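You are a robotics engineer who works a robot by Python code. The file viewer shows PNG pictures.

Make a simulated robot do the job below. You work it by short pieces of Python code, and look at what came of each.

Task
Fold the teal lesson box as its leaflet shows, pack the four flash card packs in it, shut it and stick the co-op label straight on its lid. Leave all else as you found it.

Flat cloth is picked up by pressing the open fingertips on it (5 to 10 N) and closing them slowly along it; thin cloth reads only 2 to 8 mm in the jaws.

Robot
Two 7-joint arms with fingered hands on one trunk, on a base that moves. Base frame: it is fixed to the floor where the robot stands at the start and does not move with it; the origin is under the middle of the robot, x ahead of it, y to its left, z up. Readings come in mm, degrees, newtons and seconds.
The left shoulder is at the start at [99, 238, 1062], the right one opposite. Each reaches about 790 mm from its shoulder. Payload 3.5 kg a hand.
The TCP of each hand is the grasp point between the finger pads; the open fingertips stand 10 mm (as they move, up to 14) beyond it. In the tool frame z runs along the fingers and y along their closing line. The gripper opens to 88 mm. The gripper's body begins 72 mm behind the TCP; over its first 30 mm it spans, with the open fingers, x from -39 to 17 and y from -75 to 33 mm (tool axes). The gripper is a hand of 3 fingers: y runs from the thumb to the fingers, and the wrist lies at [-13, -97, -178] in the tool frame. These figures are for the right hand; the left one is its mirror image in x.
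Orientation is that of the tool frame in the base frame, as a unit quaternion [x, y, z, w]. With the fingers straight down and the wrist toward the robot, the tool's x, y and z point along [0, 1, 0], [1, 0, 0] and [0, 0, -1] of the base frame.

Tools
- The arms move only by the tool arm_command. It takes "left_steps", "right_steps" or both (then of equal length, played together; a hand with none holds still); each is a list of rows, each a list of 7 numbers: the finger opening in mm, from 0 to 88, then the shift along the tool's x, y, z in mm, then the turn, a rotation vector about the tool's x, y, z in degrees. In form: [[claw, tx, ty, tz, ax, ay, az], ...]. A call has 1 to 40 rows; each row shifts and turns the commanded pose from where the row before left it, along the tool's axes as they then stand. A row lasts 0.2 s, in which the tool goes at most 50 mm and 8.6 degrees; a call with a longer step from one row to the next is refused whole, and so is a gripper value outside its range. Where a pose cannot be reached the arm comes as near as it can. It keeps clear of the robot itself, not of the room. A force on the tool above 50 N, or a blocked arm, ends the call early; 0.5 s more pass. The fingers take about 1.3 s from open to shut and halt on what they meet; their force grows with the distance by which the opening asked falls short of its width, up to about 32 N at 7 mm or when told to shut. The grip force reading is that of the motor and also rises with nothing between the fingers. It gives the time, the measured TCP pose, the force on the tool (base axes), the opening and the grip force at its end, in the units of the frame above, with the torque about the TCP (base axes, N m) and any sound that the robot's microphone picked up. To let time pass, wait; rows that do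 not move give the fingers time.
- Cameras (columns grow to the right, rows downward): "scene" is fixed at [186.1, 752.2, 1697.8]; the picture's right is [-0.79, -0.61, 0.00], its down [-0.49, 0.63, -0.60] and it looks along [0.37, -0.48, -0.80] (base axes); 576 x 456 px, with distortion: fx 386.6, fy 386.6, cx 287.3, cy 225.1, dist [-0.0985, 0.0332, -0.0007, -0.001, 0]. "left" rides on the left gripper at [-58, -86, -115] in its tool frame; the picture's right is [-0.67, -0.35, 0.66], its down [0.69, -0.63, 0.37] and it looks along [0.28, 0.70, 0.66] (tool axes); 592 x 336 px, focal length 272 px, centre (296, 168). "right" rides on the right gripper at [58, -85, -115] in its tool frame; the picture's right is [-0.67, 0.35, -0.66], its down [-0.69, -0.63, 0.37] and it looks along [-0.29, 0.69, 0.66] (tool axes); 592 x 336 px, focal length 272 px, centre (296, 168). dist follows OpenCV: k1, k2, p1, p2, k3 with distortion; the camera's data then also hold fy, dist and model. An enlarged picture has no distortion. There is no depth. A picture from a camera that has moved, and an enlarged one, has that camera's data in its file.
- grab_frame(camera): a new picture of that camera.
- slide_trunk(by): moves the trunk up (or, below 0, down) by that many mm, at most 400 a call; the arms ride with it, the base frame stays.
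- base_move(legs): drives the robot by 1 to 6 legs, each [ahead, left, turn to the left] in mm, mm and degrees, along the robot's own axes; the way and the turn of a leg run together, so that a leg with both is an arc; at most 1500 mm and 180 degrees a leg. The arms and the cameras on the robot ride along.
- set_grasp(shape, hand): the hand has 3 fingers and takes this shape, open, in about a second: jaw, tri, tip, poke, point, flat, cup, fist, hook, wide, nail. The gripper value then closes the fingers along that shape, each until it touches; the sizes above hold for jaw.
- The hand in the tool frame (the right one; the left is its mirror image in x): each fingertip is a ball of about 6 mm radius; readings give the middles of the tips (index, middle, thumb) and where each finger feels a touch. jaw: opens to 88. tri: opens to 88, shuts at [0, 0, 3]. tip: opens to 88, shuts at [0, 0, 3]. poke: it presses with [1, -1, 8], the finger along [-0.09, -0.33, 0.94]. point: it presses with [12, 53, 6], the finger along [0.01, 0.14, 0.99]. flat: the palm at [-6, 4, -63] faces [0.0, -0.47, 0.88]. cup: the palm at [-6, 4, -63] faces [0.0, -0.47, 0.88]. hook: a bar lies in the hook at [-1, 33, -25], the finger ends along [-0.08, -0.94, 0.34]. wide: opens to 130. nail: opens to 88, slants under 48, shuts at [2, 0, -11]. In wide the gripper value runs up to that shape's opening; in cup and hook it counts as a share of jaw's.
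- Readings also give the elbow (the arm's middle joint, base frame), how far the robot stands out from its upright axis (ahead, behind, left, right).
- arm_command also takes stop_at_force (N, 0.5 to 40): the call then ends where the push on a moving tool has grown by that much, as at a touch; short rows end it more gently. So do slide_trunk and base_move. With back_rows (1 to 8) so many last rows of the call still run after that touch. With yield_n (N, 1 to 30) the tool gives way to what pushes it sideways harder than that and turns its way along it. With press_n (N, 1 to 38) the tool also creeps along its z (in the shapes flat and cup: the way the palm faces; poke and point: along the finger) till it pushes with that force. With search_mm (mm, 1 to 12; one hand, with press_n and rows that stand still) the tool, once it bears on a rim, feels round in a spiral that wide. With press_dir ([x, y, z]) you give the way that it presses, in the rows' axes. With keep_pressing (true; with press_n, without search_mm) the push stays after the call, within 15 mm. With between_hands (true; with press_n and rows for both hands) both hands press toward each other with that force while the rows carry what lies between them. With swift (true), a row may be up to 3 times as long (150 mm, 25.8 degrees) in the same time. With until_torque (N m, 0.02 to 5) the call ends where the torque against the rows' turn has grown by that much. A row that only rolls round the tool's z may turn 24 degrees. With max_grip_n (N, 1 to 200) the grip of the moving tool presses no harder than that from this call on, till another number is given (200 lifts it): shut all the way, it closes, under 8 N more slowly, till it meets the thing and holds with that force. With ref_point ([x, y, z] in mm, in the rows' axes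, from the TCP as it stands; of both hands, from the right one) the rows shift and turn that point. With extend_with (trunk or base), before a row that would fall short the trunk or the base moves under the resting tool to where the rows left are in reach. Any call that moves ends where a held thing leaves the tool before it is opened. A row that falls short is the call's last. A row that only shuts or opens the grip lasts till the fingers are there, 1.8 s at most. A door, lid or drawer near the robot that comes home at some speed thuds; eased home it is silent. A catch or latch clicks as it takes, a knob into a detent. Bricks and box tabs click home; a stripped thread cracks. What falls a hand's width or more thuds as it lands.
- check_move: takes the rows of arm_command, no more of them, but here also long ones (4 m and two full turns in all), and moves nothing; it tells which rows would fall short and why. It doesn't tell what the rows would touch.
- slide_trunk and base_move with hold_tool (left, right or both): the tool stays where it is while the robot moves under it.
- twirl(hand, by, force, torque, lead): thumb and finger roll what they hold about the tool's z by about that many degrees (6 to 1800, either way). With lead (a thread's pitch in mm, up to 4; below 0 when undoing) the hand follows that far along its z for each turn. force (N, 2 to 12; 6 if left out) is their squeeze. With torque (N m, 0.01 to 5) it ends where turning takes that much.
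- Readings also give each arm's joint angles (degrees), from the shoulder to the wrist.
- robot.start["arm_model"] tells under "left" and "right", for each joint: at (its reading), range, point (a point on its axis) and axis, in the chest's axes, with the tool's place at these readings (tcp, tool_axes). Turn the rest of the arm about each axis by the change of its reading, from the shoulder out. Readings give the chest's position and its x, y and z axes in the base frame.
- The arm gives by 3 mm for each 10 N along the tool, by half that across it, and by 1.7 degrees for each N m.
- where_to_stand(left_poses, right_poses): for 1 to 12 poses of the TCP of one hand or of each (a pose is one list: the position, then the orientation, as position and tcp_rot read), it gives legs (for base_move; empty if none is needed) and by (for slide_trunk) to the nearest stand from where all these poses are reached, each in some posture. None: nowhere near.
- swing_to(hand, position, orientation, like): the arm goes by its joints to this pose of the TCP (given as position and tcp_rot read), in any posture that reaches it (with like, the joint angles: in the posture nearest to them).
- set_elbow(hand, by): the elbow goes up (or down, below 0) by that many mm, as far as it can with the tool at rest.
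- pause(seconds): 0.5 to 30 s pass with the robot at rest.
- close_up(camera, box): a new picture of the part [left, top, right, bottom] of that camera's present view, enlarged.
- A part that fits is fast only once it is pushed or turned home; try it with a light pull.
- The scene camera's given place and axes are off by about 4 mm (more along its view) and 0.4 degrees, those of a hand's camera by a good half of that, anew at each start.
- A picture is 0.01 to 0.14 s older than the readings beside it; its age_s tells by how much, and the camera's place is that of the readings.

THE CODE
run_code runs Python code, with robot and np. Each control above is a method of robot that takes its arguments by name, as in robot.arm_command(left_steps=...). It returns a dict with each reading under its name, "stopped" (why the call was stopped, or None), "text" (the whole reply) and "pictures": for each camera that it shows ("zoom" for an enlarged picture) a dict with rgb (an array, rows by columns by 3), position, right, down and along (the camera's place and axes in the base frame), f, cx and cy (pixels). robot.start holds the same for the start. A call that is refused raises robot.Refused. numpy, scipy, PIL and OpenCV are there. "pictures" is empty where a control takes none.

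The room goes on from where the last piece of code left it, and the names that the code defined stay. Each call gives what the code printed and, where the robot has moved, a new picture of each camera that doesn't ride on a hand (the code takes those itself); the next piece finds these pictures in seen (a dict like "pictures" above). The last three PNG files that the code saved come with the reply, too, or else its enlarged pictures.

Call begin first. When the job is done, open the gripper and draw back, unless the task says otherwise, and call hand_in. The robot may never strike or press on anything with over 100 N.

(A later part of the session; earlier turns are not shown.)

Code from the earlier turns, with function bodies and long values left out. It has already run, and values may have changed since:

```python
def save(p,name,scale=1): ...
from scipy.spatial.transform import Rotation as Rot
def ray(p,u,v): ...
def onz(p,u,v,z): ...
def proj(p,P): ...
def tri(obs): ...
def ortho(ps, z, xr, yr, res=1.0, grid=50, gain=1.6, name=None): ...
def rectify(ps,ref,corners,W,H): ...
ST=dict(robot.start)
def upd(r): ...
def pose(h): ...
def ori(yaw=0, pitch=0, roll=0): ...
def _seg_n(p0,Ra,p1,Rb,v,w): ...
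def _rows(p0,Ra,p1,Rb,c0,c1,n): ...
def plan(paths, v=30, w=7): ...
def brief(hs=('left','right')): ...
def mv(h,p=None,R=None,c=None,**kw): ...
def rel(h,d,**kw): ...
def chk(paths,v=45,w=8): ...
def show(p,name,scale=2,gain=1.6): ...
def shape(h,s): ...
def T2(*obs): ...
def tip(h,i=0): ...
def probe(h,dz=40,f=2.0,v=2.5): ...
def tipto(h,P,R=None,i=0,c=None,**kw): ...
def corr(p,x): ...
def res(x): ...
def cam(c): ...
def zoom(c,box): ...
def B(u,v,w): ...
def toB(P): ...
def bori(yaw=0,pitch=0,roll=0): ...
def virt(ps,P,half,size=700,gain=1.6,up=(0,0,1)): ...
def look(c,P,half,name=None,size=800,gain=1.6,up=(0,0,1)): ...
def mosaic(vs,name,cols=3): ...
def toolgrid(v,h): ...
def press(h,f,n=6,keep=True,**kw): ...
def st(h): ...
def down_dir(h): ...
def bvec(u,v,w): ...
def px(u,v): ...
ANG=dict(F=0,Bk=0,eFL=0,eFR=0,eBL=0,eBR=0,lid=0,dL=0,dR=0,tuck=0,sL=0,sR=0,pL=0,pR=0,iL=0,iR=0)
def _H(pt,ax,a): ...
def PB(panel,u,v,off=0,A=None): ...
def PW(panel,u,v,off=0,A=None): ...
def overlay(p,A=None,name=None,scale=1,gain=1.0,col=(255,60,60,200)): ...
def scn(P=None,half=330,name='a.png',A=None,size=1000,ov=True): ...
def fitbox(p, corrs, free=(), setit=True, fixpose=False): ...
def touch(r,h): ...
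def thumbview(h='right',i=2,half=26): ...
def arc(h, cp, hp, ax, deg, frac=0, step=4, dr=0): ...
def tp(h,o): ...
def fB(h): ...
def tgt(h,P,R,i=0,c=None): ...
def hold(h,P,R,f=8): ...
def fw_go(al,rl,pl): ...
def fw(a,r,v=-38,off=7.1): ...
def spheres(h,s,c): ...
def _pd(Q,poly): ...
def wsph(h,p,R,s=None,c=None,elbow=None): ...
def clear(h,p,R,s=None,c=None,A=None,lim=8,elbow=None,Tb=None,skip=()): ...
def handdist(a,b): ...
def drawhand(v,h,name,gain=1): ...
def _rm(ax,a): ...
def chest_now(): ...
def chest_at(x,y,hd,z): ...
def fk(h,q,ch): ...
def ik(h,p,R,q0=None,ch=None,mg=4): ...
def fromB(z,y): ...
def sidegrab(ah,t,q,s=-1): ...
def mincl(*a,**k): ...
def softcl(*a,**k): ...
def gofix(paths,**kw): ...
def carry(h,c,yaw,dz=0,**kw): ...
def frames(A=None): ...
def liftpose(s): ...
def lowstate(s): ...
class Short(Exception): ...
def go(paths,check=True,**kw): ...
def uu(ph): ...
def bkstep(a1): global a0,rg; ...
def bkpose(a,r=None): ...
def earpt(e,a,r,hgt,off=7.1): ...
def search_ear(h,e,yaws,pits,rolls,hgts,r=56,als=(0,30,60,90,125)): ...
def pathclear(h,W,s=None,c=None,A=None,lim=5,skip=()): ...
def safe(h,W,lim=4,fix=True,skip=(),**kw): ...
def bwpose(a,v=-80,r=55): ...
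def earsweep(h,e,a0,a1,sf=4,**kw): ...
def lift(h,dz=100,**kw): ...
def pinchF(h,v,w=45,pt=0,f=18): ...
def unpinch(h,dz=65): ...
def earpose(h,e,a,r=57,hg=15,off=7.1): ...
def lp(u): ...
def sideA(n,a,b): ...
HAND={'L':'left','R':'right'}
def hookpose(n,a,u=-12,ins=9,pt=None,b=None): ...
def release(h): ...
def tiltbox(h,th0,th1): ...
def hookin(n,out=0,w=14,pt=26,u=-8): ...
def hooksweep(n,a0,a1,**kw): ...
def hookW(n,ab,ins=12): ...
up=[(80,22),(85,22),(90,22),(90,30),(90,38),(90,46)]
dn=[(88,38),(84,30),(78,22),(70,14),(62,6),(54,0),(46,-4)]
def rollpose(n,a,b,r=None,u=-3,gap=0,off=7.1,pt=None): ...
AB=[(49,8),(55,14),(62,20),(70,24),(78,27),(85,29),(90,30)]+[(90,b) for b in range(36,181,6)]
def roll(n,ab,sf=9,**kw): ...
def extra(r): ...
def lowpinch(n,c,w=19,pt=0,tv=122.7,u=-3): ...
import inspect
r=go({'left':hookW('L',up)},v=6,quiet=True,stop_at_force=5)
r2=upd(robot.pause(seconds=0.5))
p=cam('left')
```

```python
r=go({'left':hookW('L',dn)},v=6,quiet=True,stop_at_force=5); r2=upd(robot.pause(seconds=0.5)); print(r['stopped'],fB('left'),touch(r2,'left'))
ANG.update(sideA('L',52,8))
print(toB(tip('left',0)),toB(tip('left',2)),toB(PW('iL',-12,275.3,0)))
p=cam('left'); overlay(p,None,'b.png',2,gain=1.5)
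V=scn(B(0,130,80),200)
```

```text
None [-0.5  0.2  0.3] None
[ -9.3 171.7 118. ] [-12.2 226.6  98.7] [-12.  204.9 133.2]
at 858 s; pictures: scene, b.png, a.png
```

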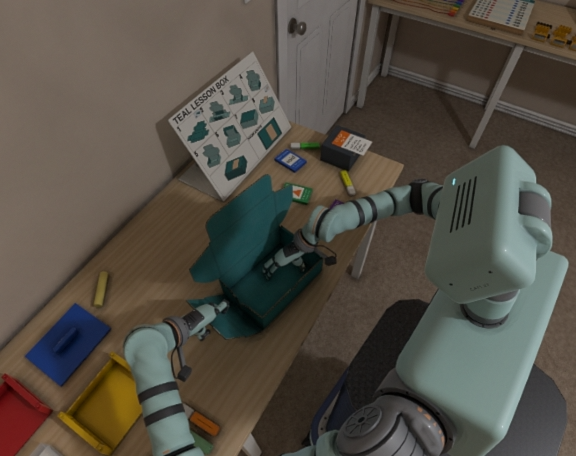

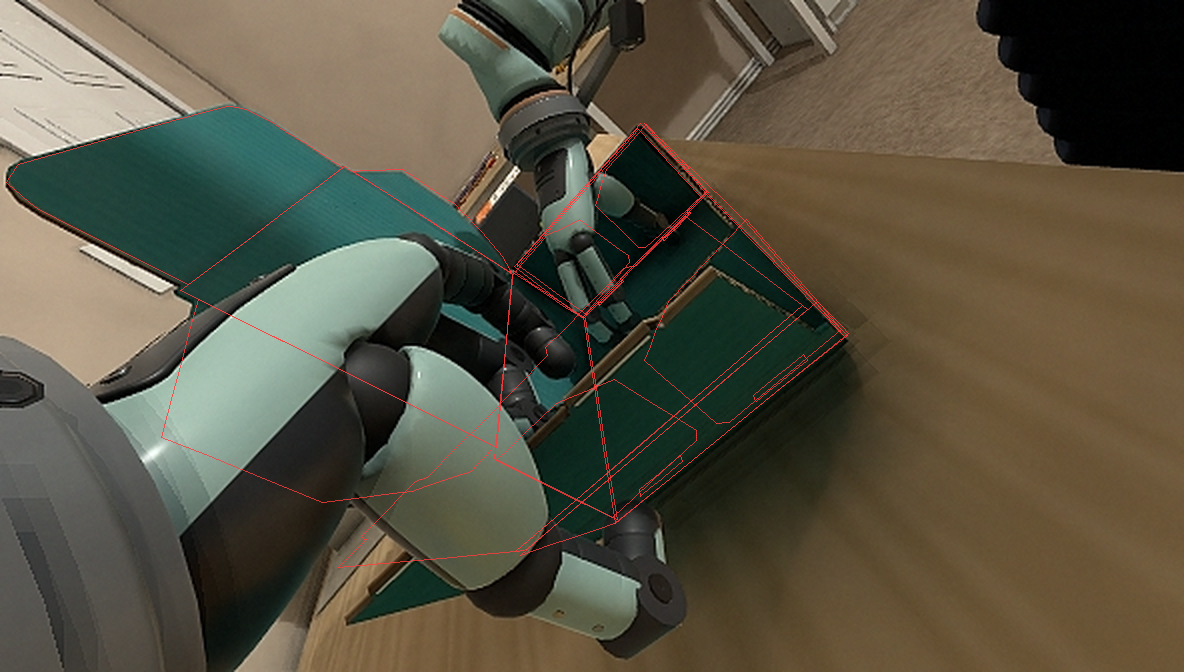

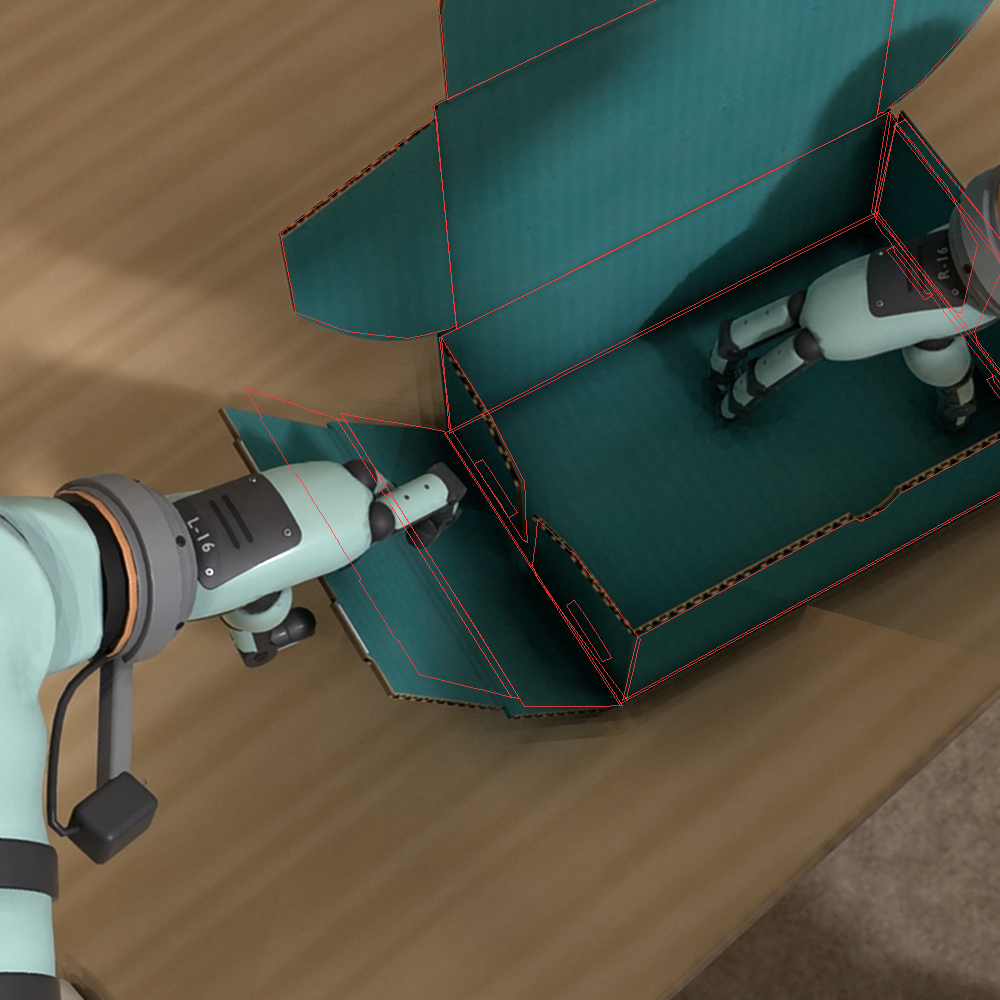

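```python
C=[('iL',68.5,275.3,222,408),('iL',-68.5,275.3,391,696),('sL',75.3,193.8,328,422),('sL',-75.3,193.8,509,716),('dL',266,172.6,281,235),('lid',296.1,105.3,436,104),('F',-150.6,113.3,637,635),('F',-150.6,11,850,517),('Bk',150.9,113.3,441,338),('base',-74.2,115.6,622,705),('sR',75.3,-193.8,901,113)]
ANG.update(pL=4)
fitbox(V,C,free=('lid','sL','iL'),setit=True)
print(toB(PW('iL',-12,275.3,0)),toB(PW('iL',-12,279,0)))
p0,R0=pose('left')
go({'left':[(p0+bvec(0,5,0)+[0,0,5],),(p0+bvec(0,8,0)+[0,0,60],)]},v=10,stop_at_force=3)
a=ANG['sL'];b=ANG['iL']+4
P,R,c=rollpose('L',a,b,off=22); print(toB(P),c,toB(P+R.apply([0,50,2])),toB(P+R.apply([0,-50,2])))
```

```text
pose [522.6 383.3 760.3] -4.81 {'lid': np.float64(-0.0), 'sL': np.float64(46.4), 'iL': np.float64(5.4)} res [-0.6  0.1  0.4 -0.4  0.3  0.6  0.5  0.3  0.2 -0.8  0.1  0.4 -0.4  0.5  1.8  0.5 -0.4 -0.6 -1.5 -0.6 -0.4 -0.1]
[-12.  215.8 124.9] [-12.  217.9 127.9]
left [528.3 586.4 917.8] y [-0.04, -0.94, 0.33] z [-0.01, -0.33, -0.94] F [0.0, 0.2, -1.1] w 45.3 g 0.1 J [47, 58, -24, 94, 143, -91, -35] E [289, 854, 999]
[ -2.1 264.5  65.8] 88.0 [-50.  274.8  76.1] [ 44.4 251.9  52.4]
at 863 s; pictures: scene
```

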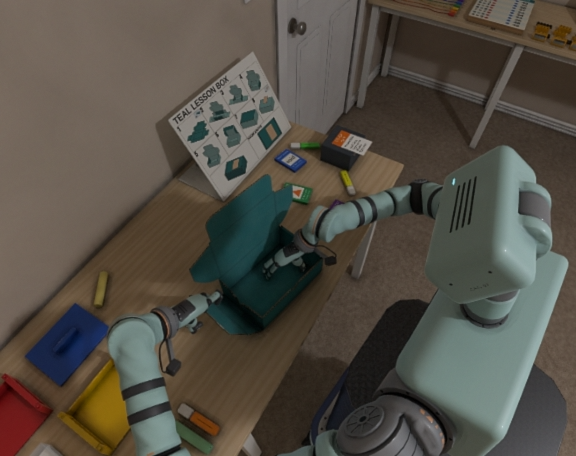

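```python
Pq,Rq,cq=rollpose('L',46.4,9.4,off=22); print(Rq.as_matrix(), R.as_matrix() if hasattr(R,'as_matrix') else R, a,b)
print(toB(Pq+Rq.apply([0,50,2])),toB(Pq+Rq.apply([0,-50,2])))
```

```text
[[-0.1 -0.9 -0.4]
 [-0.8  0.3 -0.5]
 [ 0.6  0.2 -0.8]] [[-0.1 -0.9 -0.4]
 [-0.8  0.3 -0.5]
 [ 0.6  0.2 -0.8]] 46.40338084891229 9.389400702558696
[-50.  274.8  76.1] [ 44.4 251.9  52.4]
at 863 s; pictures: none, as the robot has not moved
```

```python
R0=Rot.from_matrix(np.array([[0,1,0],[1,0,0],[0,0,-1]],float).T)
import types,dis,builtins
def gl(co):
    s={i.argval for i in dis.get_instructions(co) if i.opname in('LOAD_GLOBAL',)}
    for k in co.co_consts:
        if isinstance(k,types.CodeType): s|=gl(k)
    return s
G=globals();used=set()
for k,f in list(G.items()):
    if isinstance(f,types.FunctionType) and f.__globals__ is G: used|=gl(f.__code__)
print(sorted(u for u in used if u in G and not callable(G[u]) and not isinstance(G[u],types.ModuleType)))
print(sorted(u for u in used if u in G and callable(G[u])))
Pq,Rq,cq=rollpose('L',46.4,9.4,off=22)
print(toB(Pq+Rq.apply([0,50,2])),toB(Pq+Rq.apply([0,-50,2])))
print(ori(0).as_matrix())
```

```text
['ANG', 'BOX', 'CLAW', 'FING', 'HAND', 'KNOWN', 'POLY', 'QT', 'R0', 'Rg', 'Rp', 'SG', 'SLOTS', 'ST', 'THB', 'TIPO', 'TIPP', 'WH', 'XS', 'ZB', 'ZT', 'Zb', '_AM', 'a0', 'g', 'gR', 'obs', 'rg', 'robot', 'st0']
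['B', 'PB', 'PW', 'Rot', 'Short', '_H', '_frames0', '_go', '_pd', '_rm', '_rows', '_seg_n', 'arc', 'bkpose', 'bori', 'brief', 'bvec', 'cam', 'chest_now', 'chk', 'clear', 'corr', 'down_dir', 'earpose', 'earpt', 'extra', 'fB', 'fk', 'frames', 'fromB', 'fw', 'gl', 'go', 'gofix', 'hookpose', 'least_squares', 'lift', 'look', 'mv', 'onz', 'ori', 'overlay', 'pathclear', 'plan', 'pose', 'press', 'proj', 'ray', 'rel', 'rollpose', 'safe', 'sideA', 'sidegrab', 'spheres', 'tgt', 'tip', 'toB', 'touch', 'tp', 'tri', 'upd', 'virt', 'wsph', 'zoom']
[ -4.5 222.4  95.5] [ -4.5 301.9  34.9]
[[ 0.  1.  0.]
 [ 1.  0.  0.]
 [ 0.  0. -1.]]
at 863 s; pictures: none, as the robot has not moved
```

```python
ANG.update(pL=4)
pa,Ra=pose('left')
print(toB(pa))
mv('left',pa+bvec(0,45,0)+[0,0,10],quiet=True)
shape('left','jaw')
Pq,Rq,cq=rollpose('L',46.4,9.4,off=22)
safe('left',[(Pq+bvec(0,40,75),Rq,88),(Pq+bvec(0,28,10),Rq,88)])
safe('left',[(Pq,Rq,88)],v=8,stop_at_force=3)
p=cam('left'); overlay(p,None,'b.png',2,gain=1.5)
V=scn(B(0,170,80),200)
```

```text
[-11.3 202.9 157.5]
left jaw [[-5.0, 48.5, 3.1], [9.1, 43.9, 3.9], [-1.2, -49.6, 1.1]] 79.0
left [542.7 675.7 837.3] y [-0.07, -0.79, 0.61] z [-0.05, -0.6, -0.8] F [-0.3, 0.5, -0.1] w 87.7 g 0.1 J [41, 38, 4, 59, 157, -134, -39] E [292, 792, 919]
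left [540.9 645.8 827.4] y [-0.07, -0.79, 0.6] z [-0.05, -0.6, -0.8] F [-0.2, 0.5, -0.6] w 87.7 g 0.1 J [39, 34, 5, 64, 152, -130, -40] E [287, 778, 901]
at 872 s; pictures: scene, b.png, a.png
```

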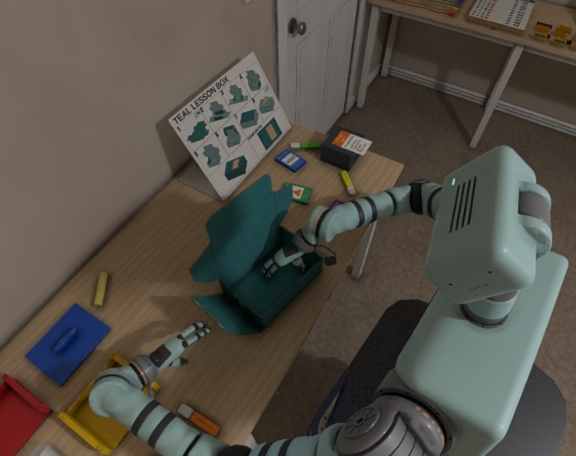

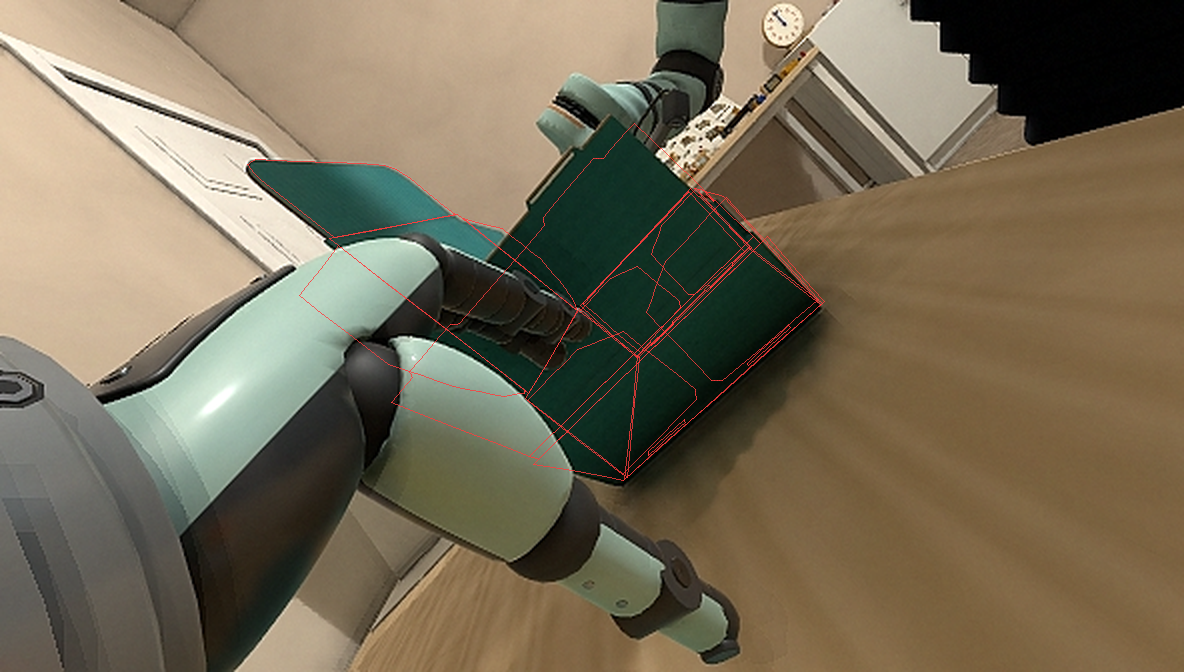

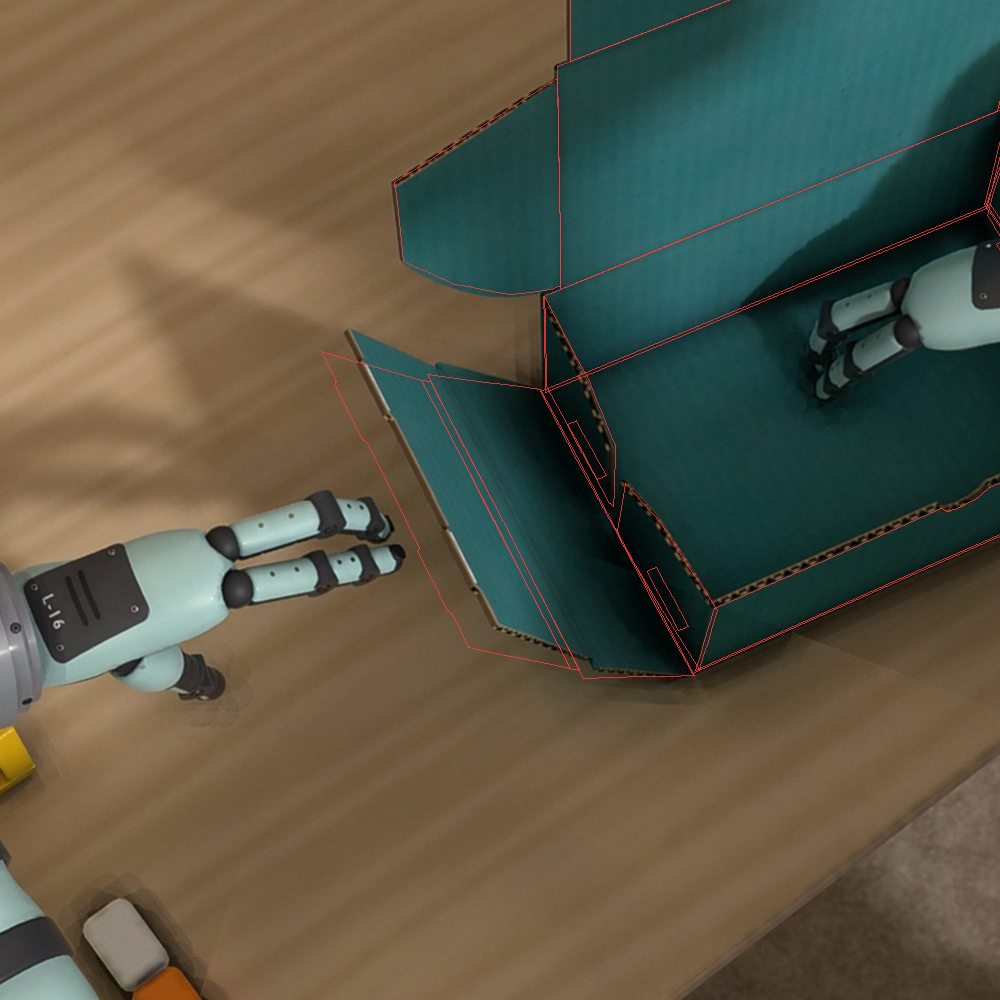

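```python
print(chk({'left':[rollpose('L',*x) for x in AB[:29:2]]}).split('\n')[0])
roll('L',AB[:7])
roll('L',AB[7:12])
p=cam('left'); overlay(p,None,'b.png',2,gain=1.5)
V=scn(B(0,100,80),200)
```

```text
every row is in reach
(90, 30) [-0.   1.2  0.3] w 73.7 g 0.1 left_touch: [[-8.8, 48.5, 7.8], -, -] [ -9.2  91.9 134.1] [ -4.6 166.4  89.4]
(90, 60) [0.2 1.3 1. ] w 60.5 g 0.0 left_touch: [-, [8.6, 37.4, 9.7], -] [-10.3  69.8 116.9] [ -4.8 136.2  82.1]
at 887 s; pictures: scene, b.png, a.png
```

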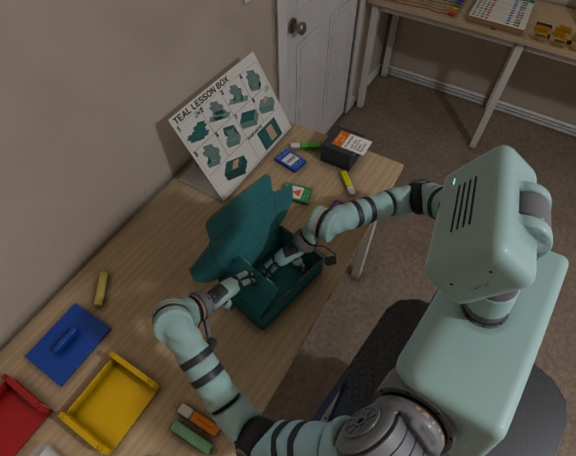

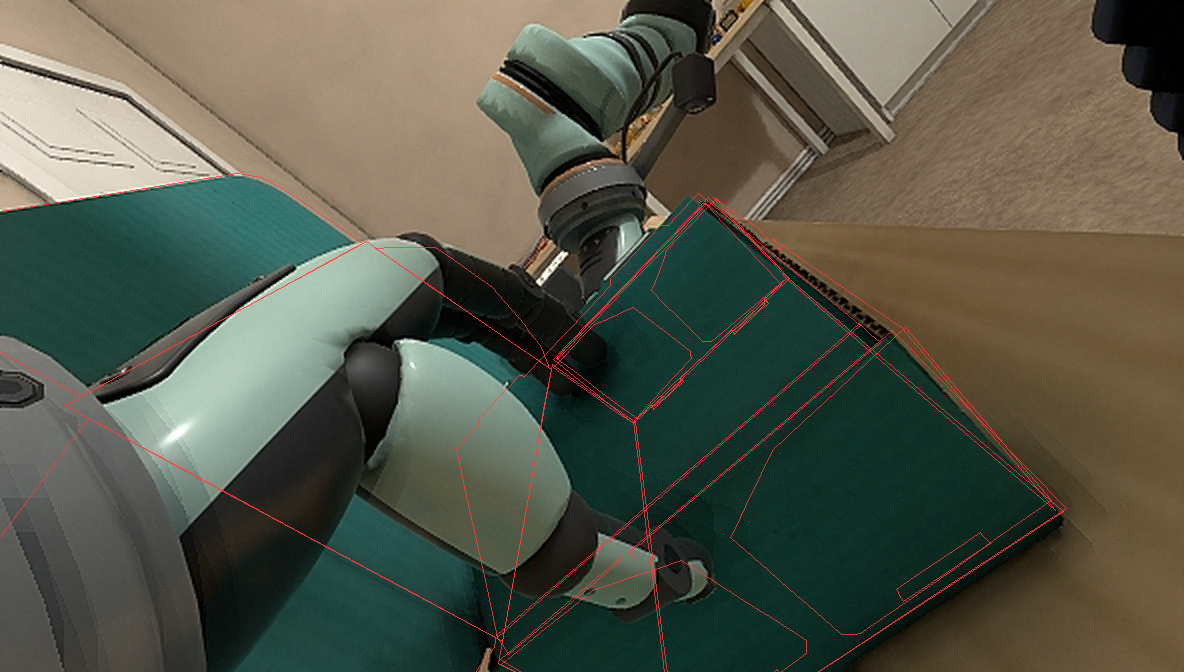

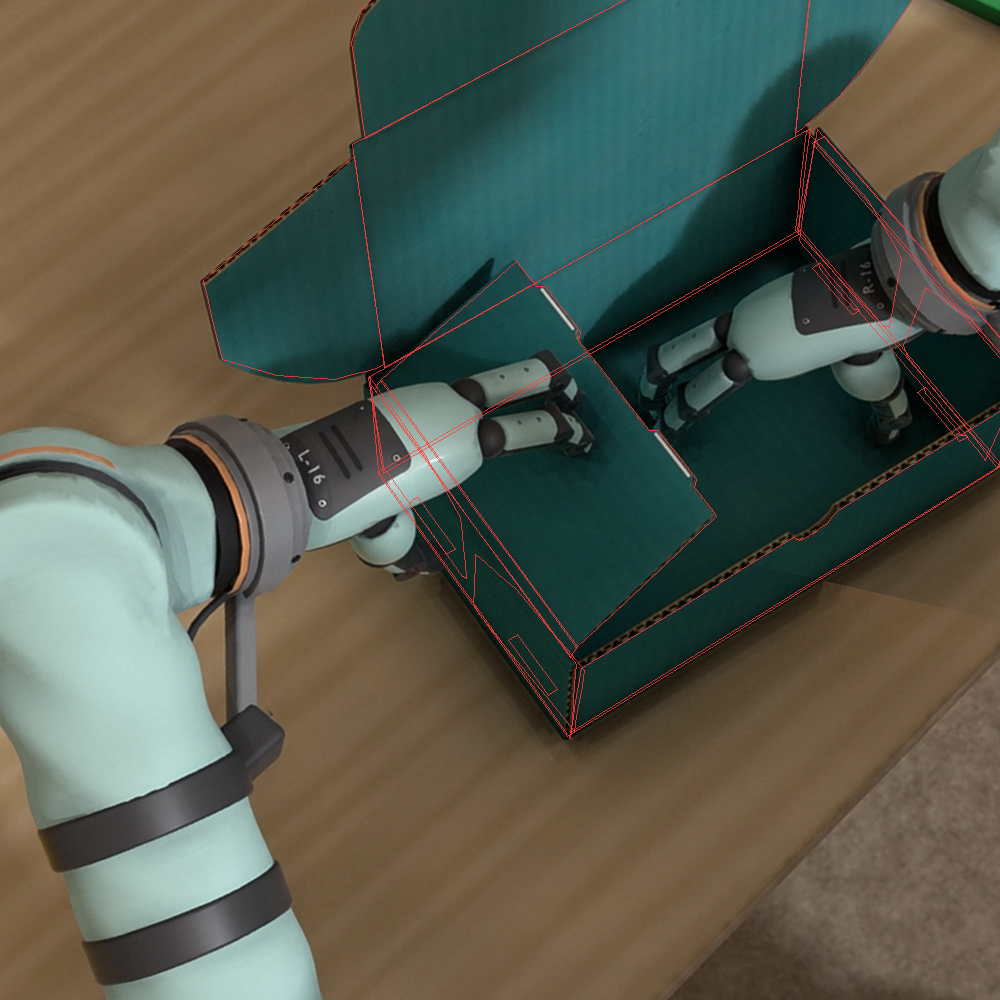

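```python
roll('L',AB[12:18])
roll('L',AB[18:23],gap=-1)
p=cam('right'); overlay(p,None,'b.png',2,gain=2)
V=scn(B(0,80,60),170)
```

```text
(90, 96) [-0.2 -0.1  1.7] w 55.9 g 0.1 left_touch: [-, [8.7, 34.5, 10.0], -] [-8.2 59.4 85.8] [ -4.2 125.3  61.5]
STOPPED stopped in row 6 (left hand): the force on the tool changed by as much as was asked; the c
(90, 126) [-0.5  2.1  2.2] w 44.4 g 0.1 left_touch: [[-5.0, 24.4, 6.6], -, [0.2, -24.9, 3.8]] [-10.3  66.4  70.6] [ -5.7 121.7  56.2]
Traceback (most recent call last):
  File "code114", line 2, in <module>
    roll('L',AB[18:23],gap=-1)
    ~~~~^^^^^^^^^^^^^^^^^^^^^^
  File "code89", line 6, in roll
    if r['stopped']: raise Short('force stop')
                     ^^^^^^^^^^^^^^^^^^^^^^^^^
Short: force stop
at 895 s; pictures: scene
```

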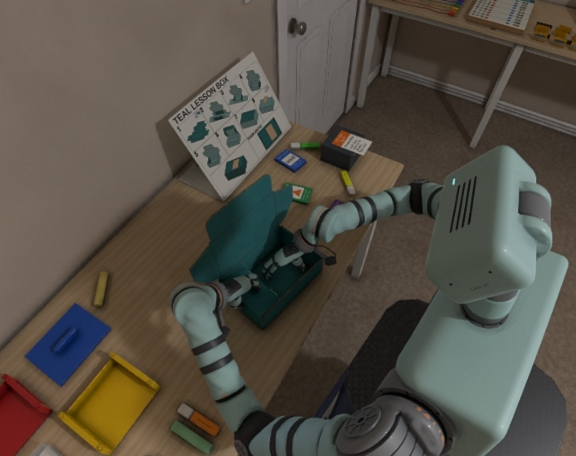

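```python
ANG.update(sideA('L',90,110))
print(fB('right'),toB(pose('left')[0]))
p=cam('right'); overlay(p,None,'b.png',2,gain=2)
p=cam('left'); overlay(p,None,'c.png',2,gain=2)
V=scn(B(0,80,60),150)
```

```text
[-0.3 -0.5 14.9] [-5.2 92.6 67. ]
at 896 s; pictures: b.png, c.png, a.png
```

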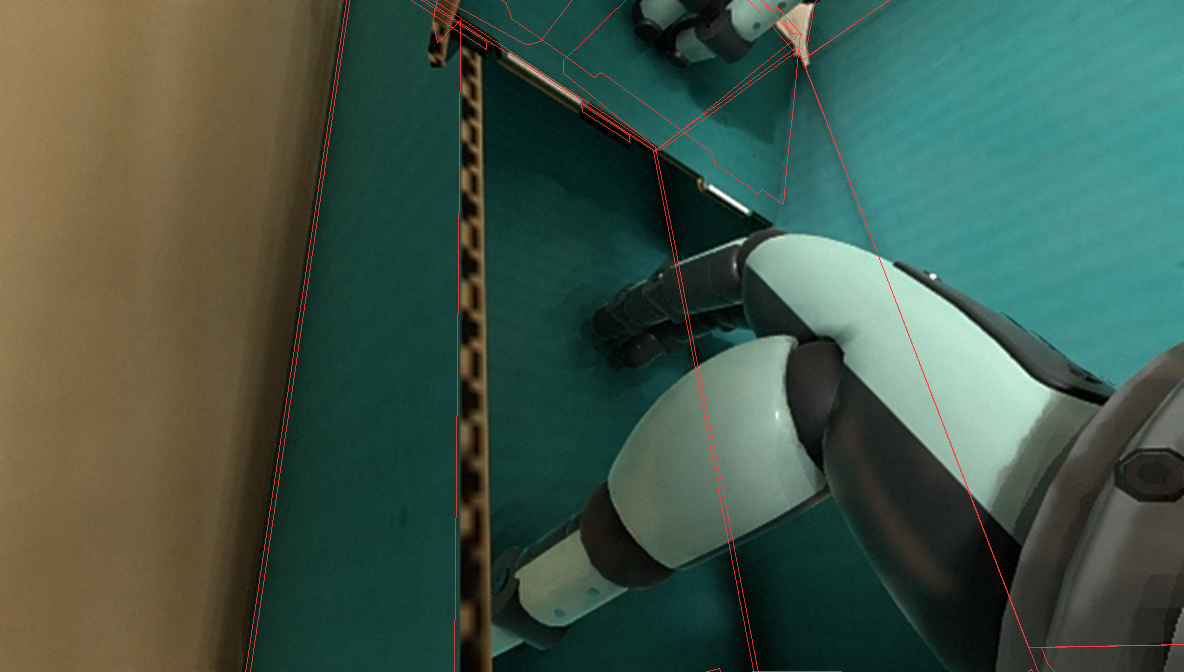

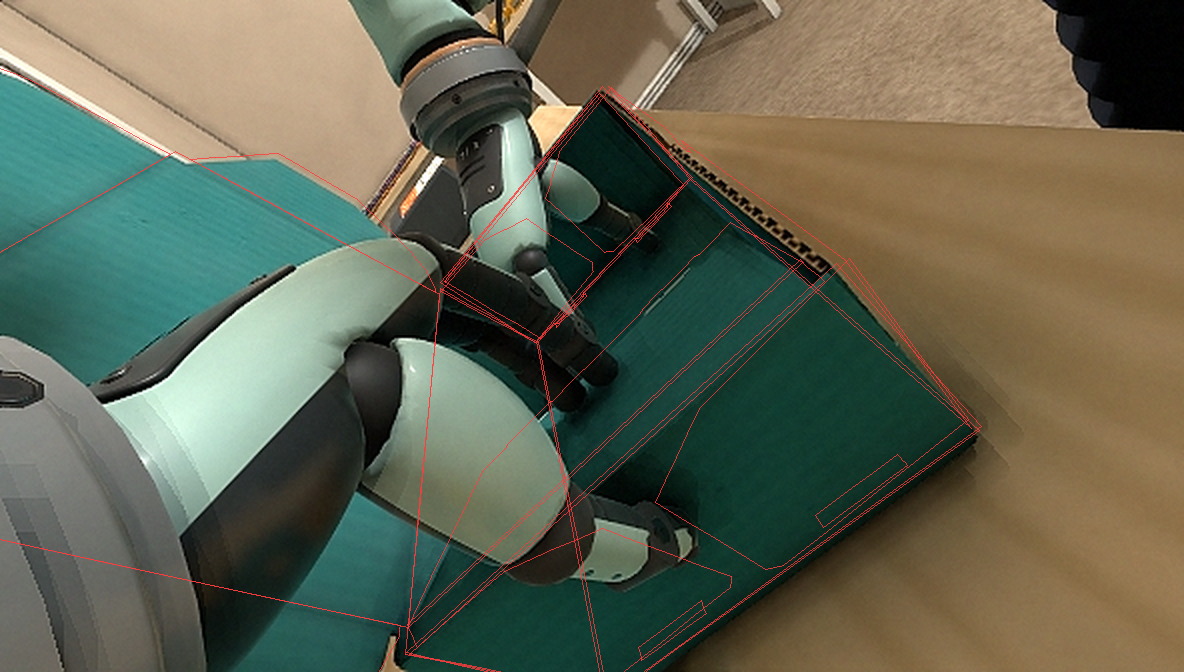

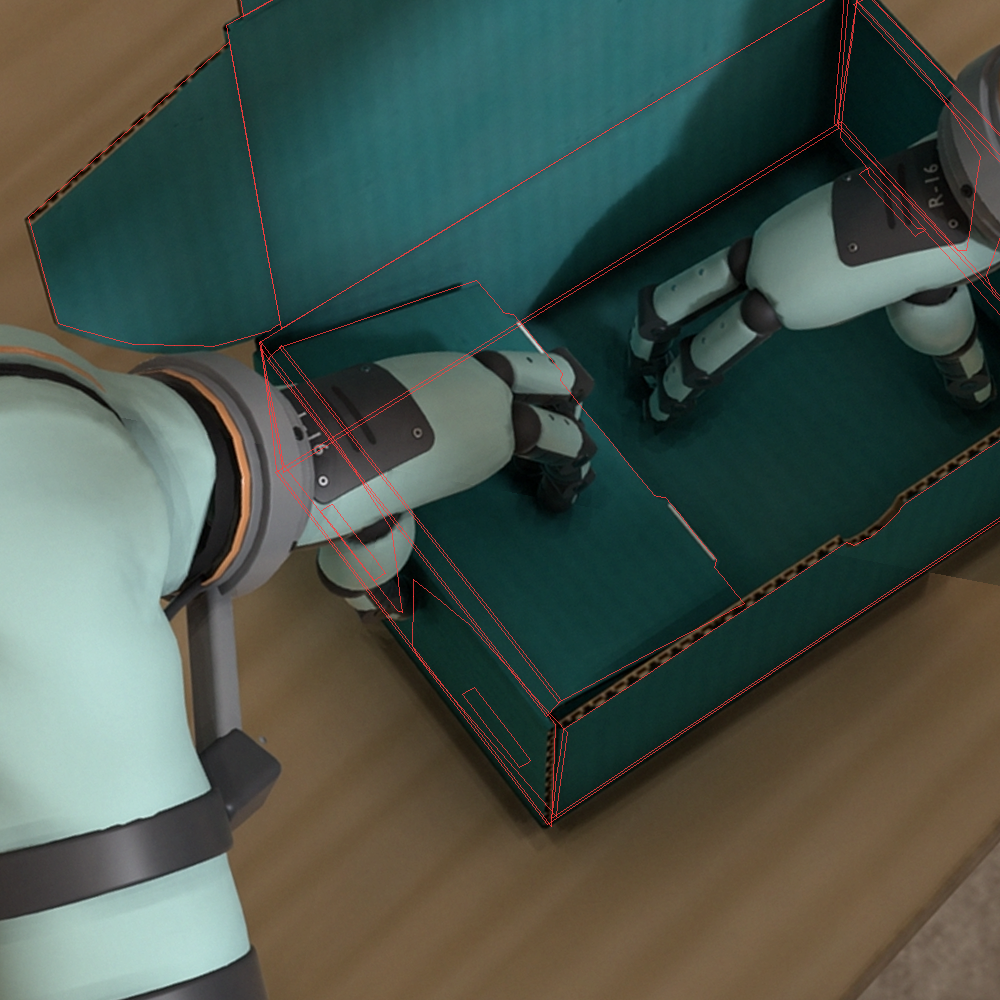

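```python
roll('L',AB[20:25],gap=0.3)
roll('L',AB[25:29],gap=0)
p=cam('right'); overlay(p,None,'b.png',2,gain=2)
V=scn(B(0,80,60),150)
```

```text
(90, 138) [0.1 2.4 3.4] w 37.3 g 1.4 left_touch: [[-5.4, 21.5, 5.3], [9.9, 23.6, 7.9], [-0.3, -18.7, 2.9]] [-9.4 72.4 48.8] [ -4.3 121.5  48.6]
(90, 162) [0.3 4.6 8. ] w 25.3 g 8.7 left_touch: [[-5.1, 12.4, 4.1], -, [-0.4, -10.6, 0.5]] [-10.2  89.7  39.5] [ -5.5 120.7  42. ]
at 900 s; pictures: scene, b.png, a.png
```

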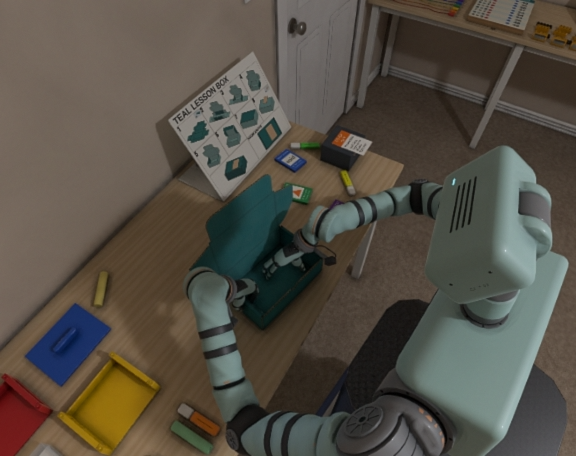

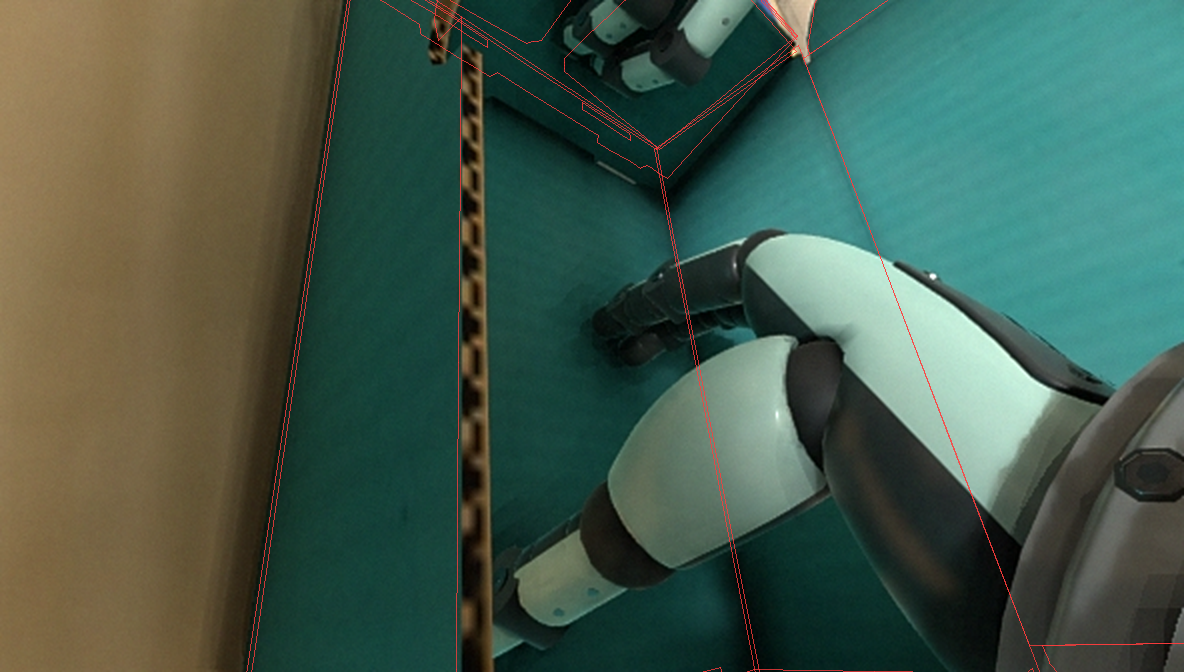

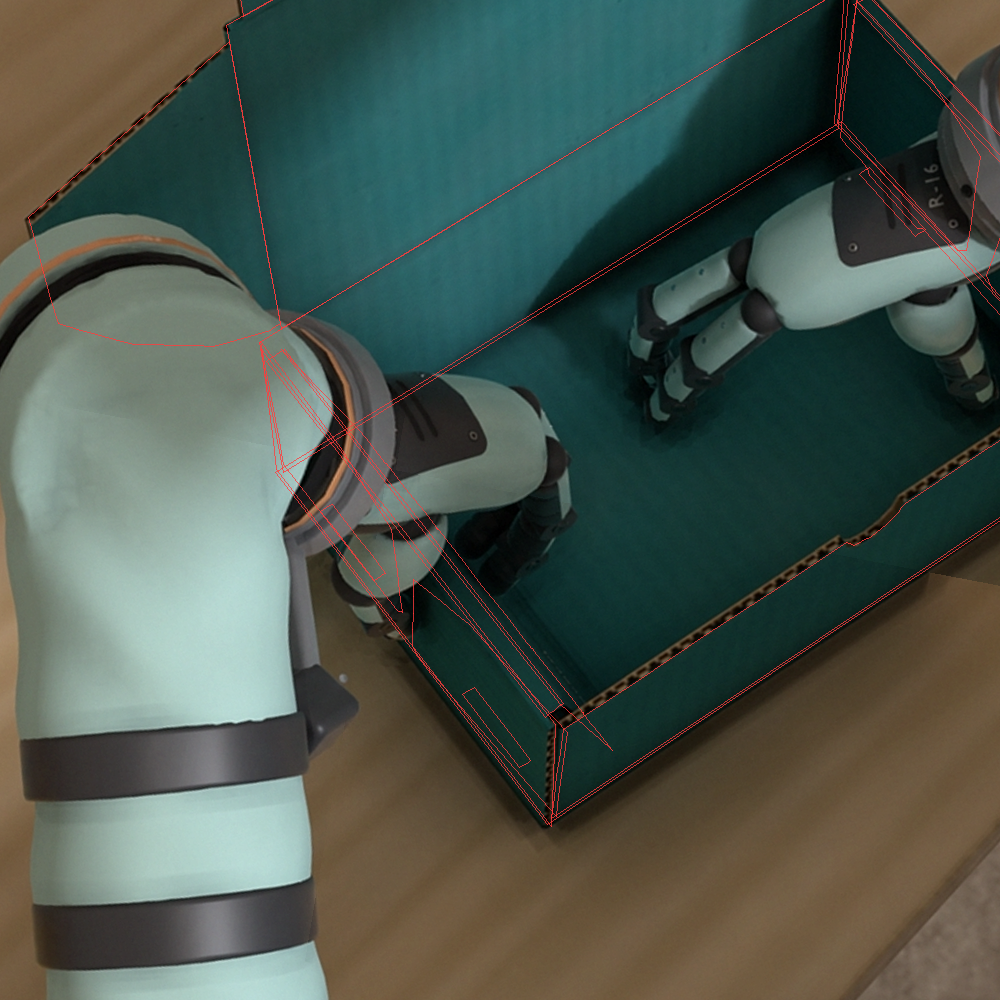

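```python
def lp(n,L,sf=12,mg=16,v=4):
    h=HAND[n];r=go({h:[lowpinch(n,*x) for x in L]},v=v,w=4,quiet=True,stop_at_force=sf,max_grip_n=mg);extra(r);r2=upd(robot.pause(seconds=0.6));extra(r2)
    print(L[-1],fB(h),'w',ST[h+'_gripper_width'],'g',ST[h+'_grasp_force'],touch(r2,h),toB(tip(h,0)),toB(tip(h,2)));return r
r=lp('L',[(27,37,-4,122.8),(30,27,0,122.8),(31,19,2,122.5)])
p=cam('right'); overlay(p,None,'b.png',2,gain=2)
```

```text
(31, 19, 2, 122.5) [0.2 3.9 3.5] w 30.0 g 0.1 left_touch: [[-3.8, 14.9, 4.2], [8.6, 15.4, 3.2], [-0.8, -15.5, 1.7]] [-6.1 81.  18.5] [ -2.4 120.2  19.5]
at 903 s; pictures: scene, b.png
```

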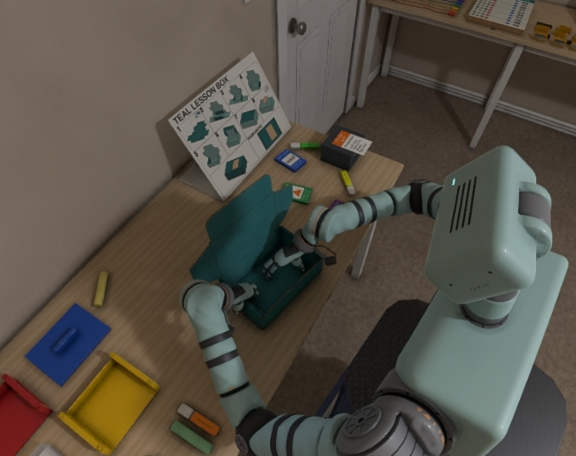

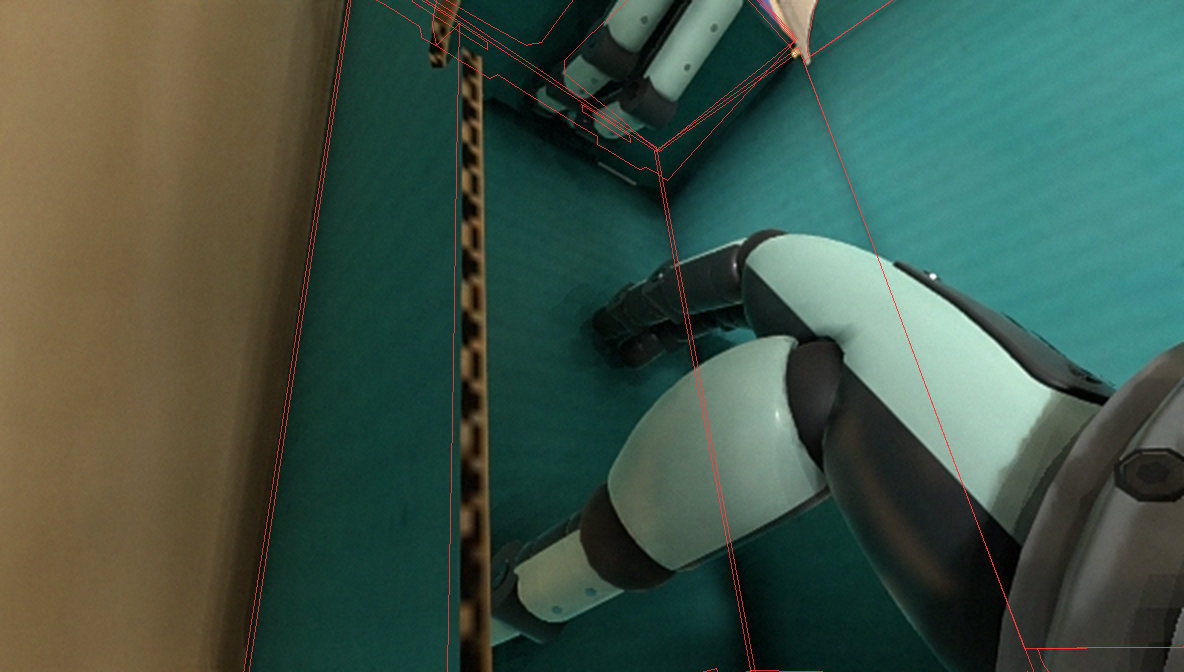

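```python
for c_,pt_ in [(25,3),(21,4),(17,5),(13,6),(9,7)]:
    r=lp('L',[(c_,19,pt_,122)],sf=16,mg=32)
    if r['stopped']: break
p=cam('right'); overlay(p,None,'b.png',2,gain=2)
```

```text
(25, 19, 3, 122) [0.6 3.5 3.5] w 27.0 g 6.5 left_touch: [[-4.5, 12.9, 3.7], -, [-0.5, -14.0, 2.5]] [-8.4 85.6 20. ] [ -3.2 122.7  17.9]
(21, 19, 4, 122) [0.9 2.8 1. ] w 22.2 g 6.6 left_touch: [[-4.1, 11.8, 3.9], [8.6, 13.2, 3.4], [0.0, -13.6, 2.9]] [-6.4 87.  18.7] [ -2.  120.9  18. ]
(17, 19, 5, 122) [ 1.   3.3 -2.5] w 19.8 g 6.3 left_touch: [-, -, [0.1, -9.0, 2.3]] [-8.8 92.4 21.2] [ -3.3 120.5  18.4]
  >> heard: click, click, click, click
(13, 19, 6, 122) [-1.6  3.  -1.6] w 15.0 g 5.1 left_touch: [[-4.7, 5.4, 1.0], -, [-1.2, -5.5, 2.0]] [-8.1 98.6 21.5] [ -4.6 117.6  20.5]
(9, 19, 7, 122) [ 0.2 -0.1 -0.4] w 11.4 g 7.1 left_touch: [[-4.8, 5.8, 2.0], [8.7, 6.0, 2.4], [-1.0, -2.5, 1.5]] [ -7.1 101.6  21.5] [ -4.6 119.6  21.8]
at 912 s; pictures: scene, b.png
```

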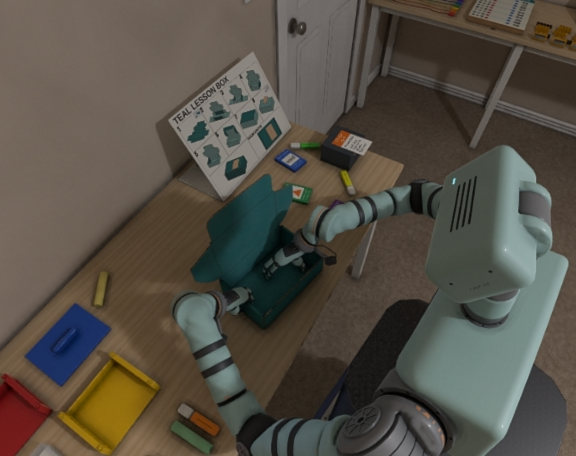

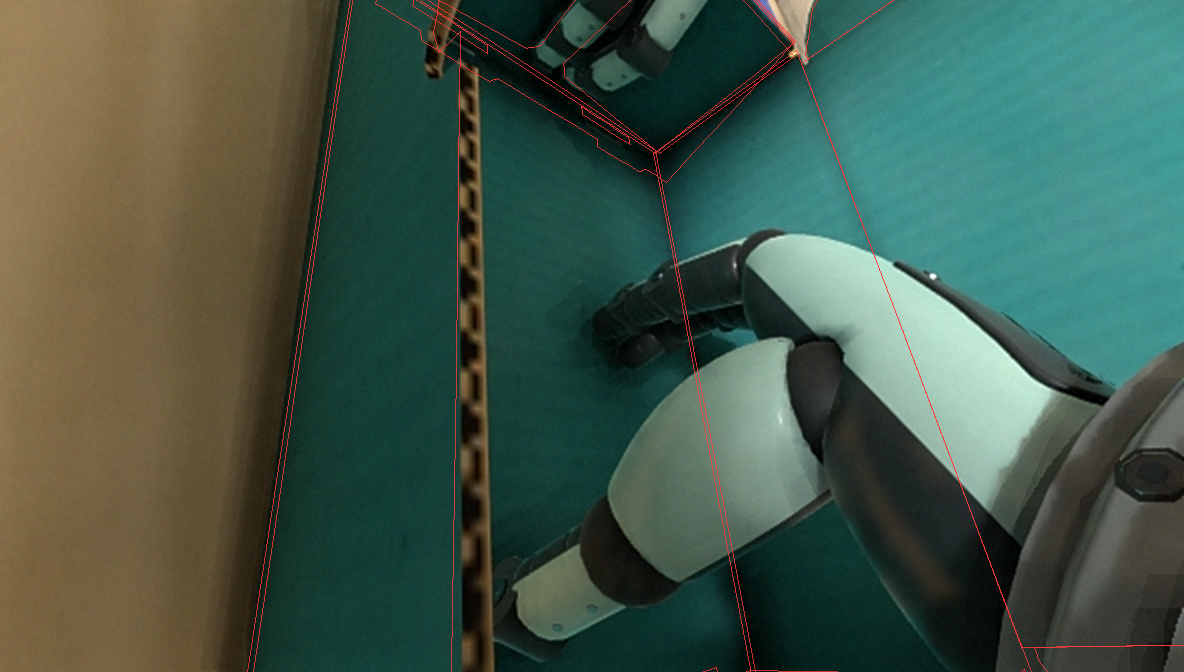

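```python
r=lp('L',[(6,19,7,122)],sf=16,mg=32)
r=lp('L',[(14,19,5,123.5),(28,24,4,128)],sf=10,mg=32)
pa,Ra=pose('left')
go({'left':[(pa+[0,0,85],)]},v=15,stop_at_force=4)
go({'left':[(pa+bvec(-20,130,130),)]})
ANG.update(sideA('L',90,180),F=90,Bk=90,eFL=90,eBL=90)
release('right')
p=cam('right'); overlay(p,None,'b.png',2,gain=2)
V=scn(B(0,0,60),230)
```

```text
(6, 19, 7, 122) [ 0.6 -2.6  1.7] w 8.9 g 14.9 left_touch: [[-5.5, 7.2, 2.8], [9.0, 7.0, 2.0], [-1.4, -2.0, 2.1]] [ -7.5 102.9  21.9] [ -4.  118.5  21.9]
(28, 24, 4, 128) [-0.1 -0.1  0.2] w 28.3 g 0.0 None [-8.2 89.3 25.1] [ -2.6 128.3  21.4]
left [529.4 489.5 872.3] y [-0.08, -0.99, 0.07] z [-0.0, -0.07, -1.0] F [0.0, -0.4, -0.5] w 27.7 g 0.1 J [48, 28, -15, 97, 116, -119, -8] E [328, 728, 917]
left [519.6 625.5 914.9] y [-0.08, -0.99, 0.07] z [-0.0, -0.07, -1.0] F [-0.8, -0.2, 0.1] w 27.7 g 0.2 J [44, 47, -7, 97, 138, -125, -12] E [298, 819, 956]
  OFF right [ 2.6 -1.6 -6.4] 1.1
at 925 s; pictures: scene, b.png, a.png
```

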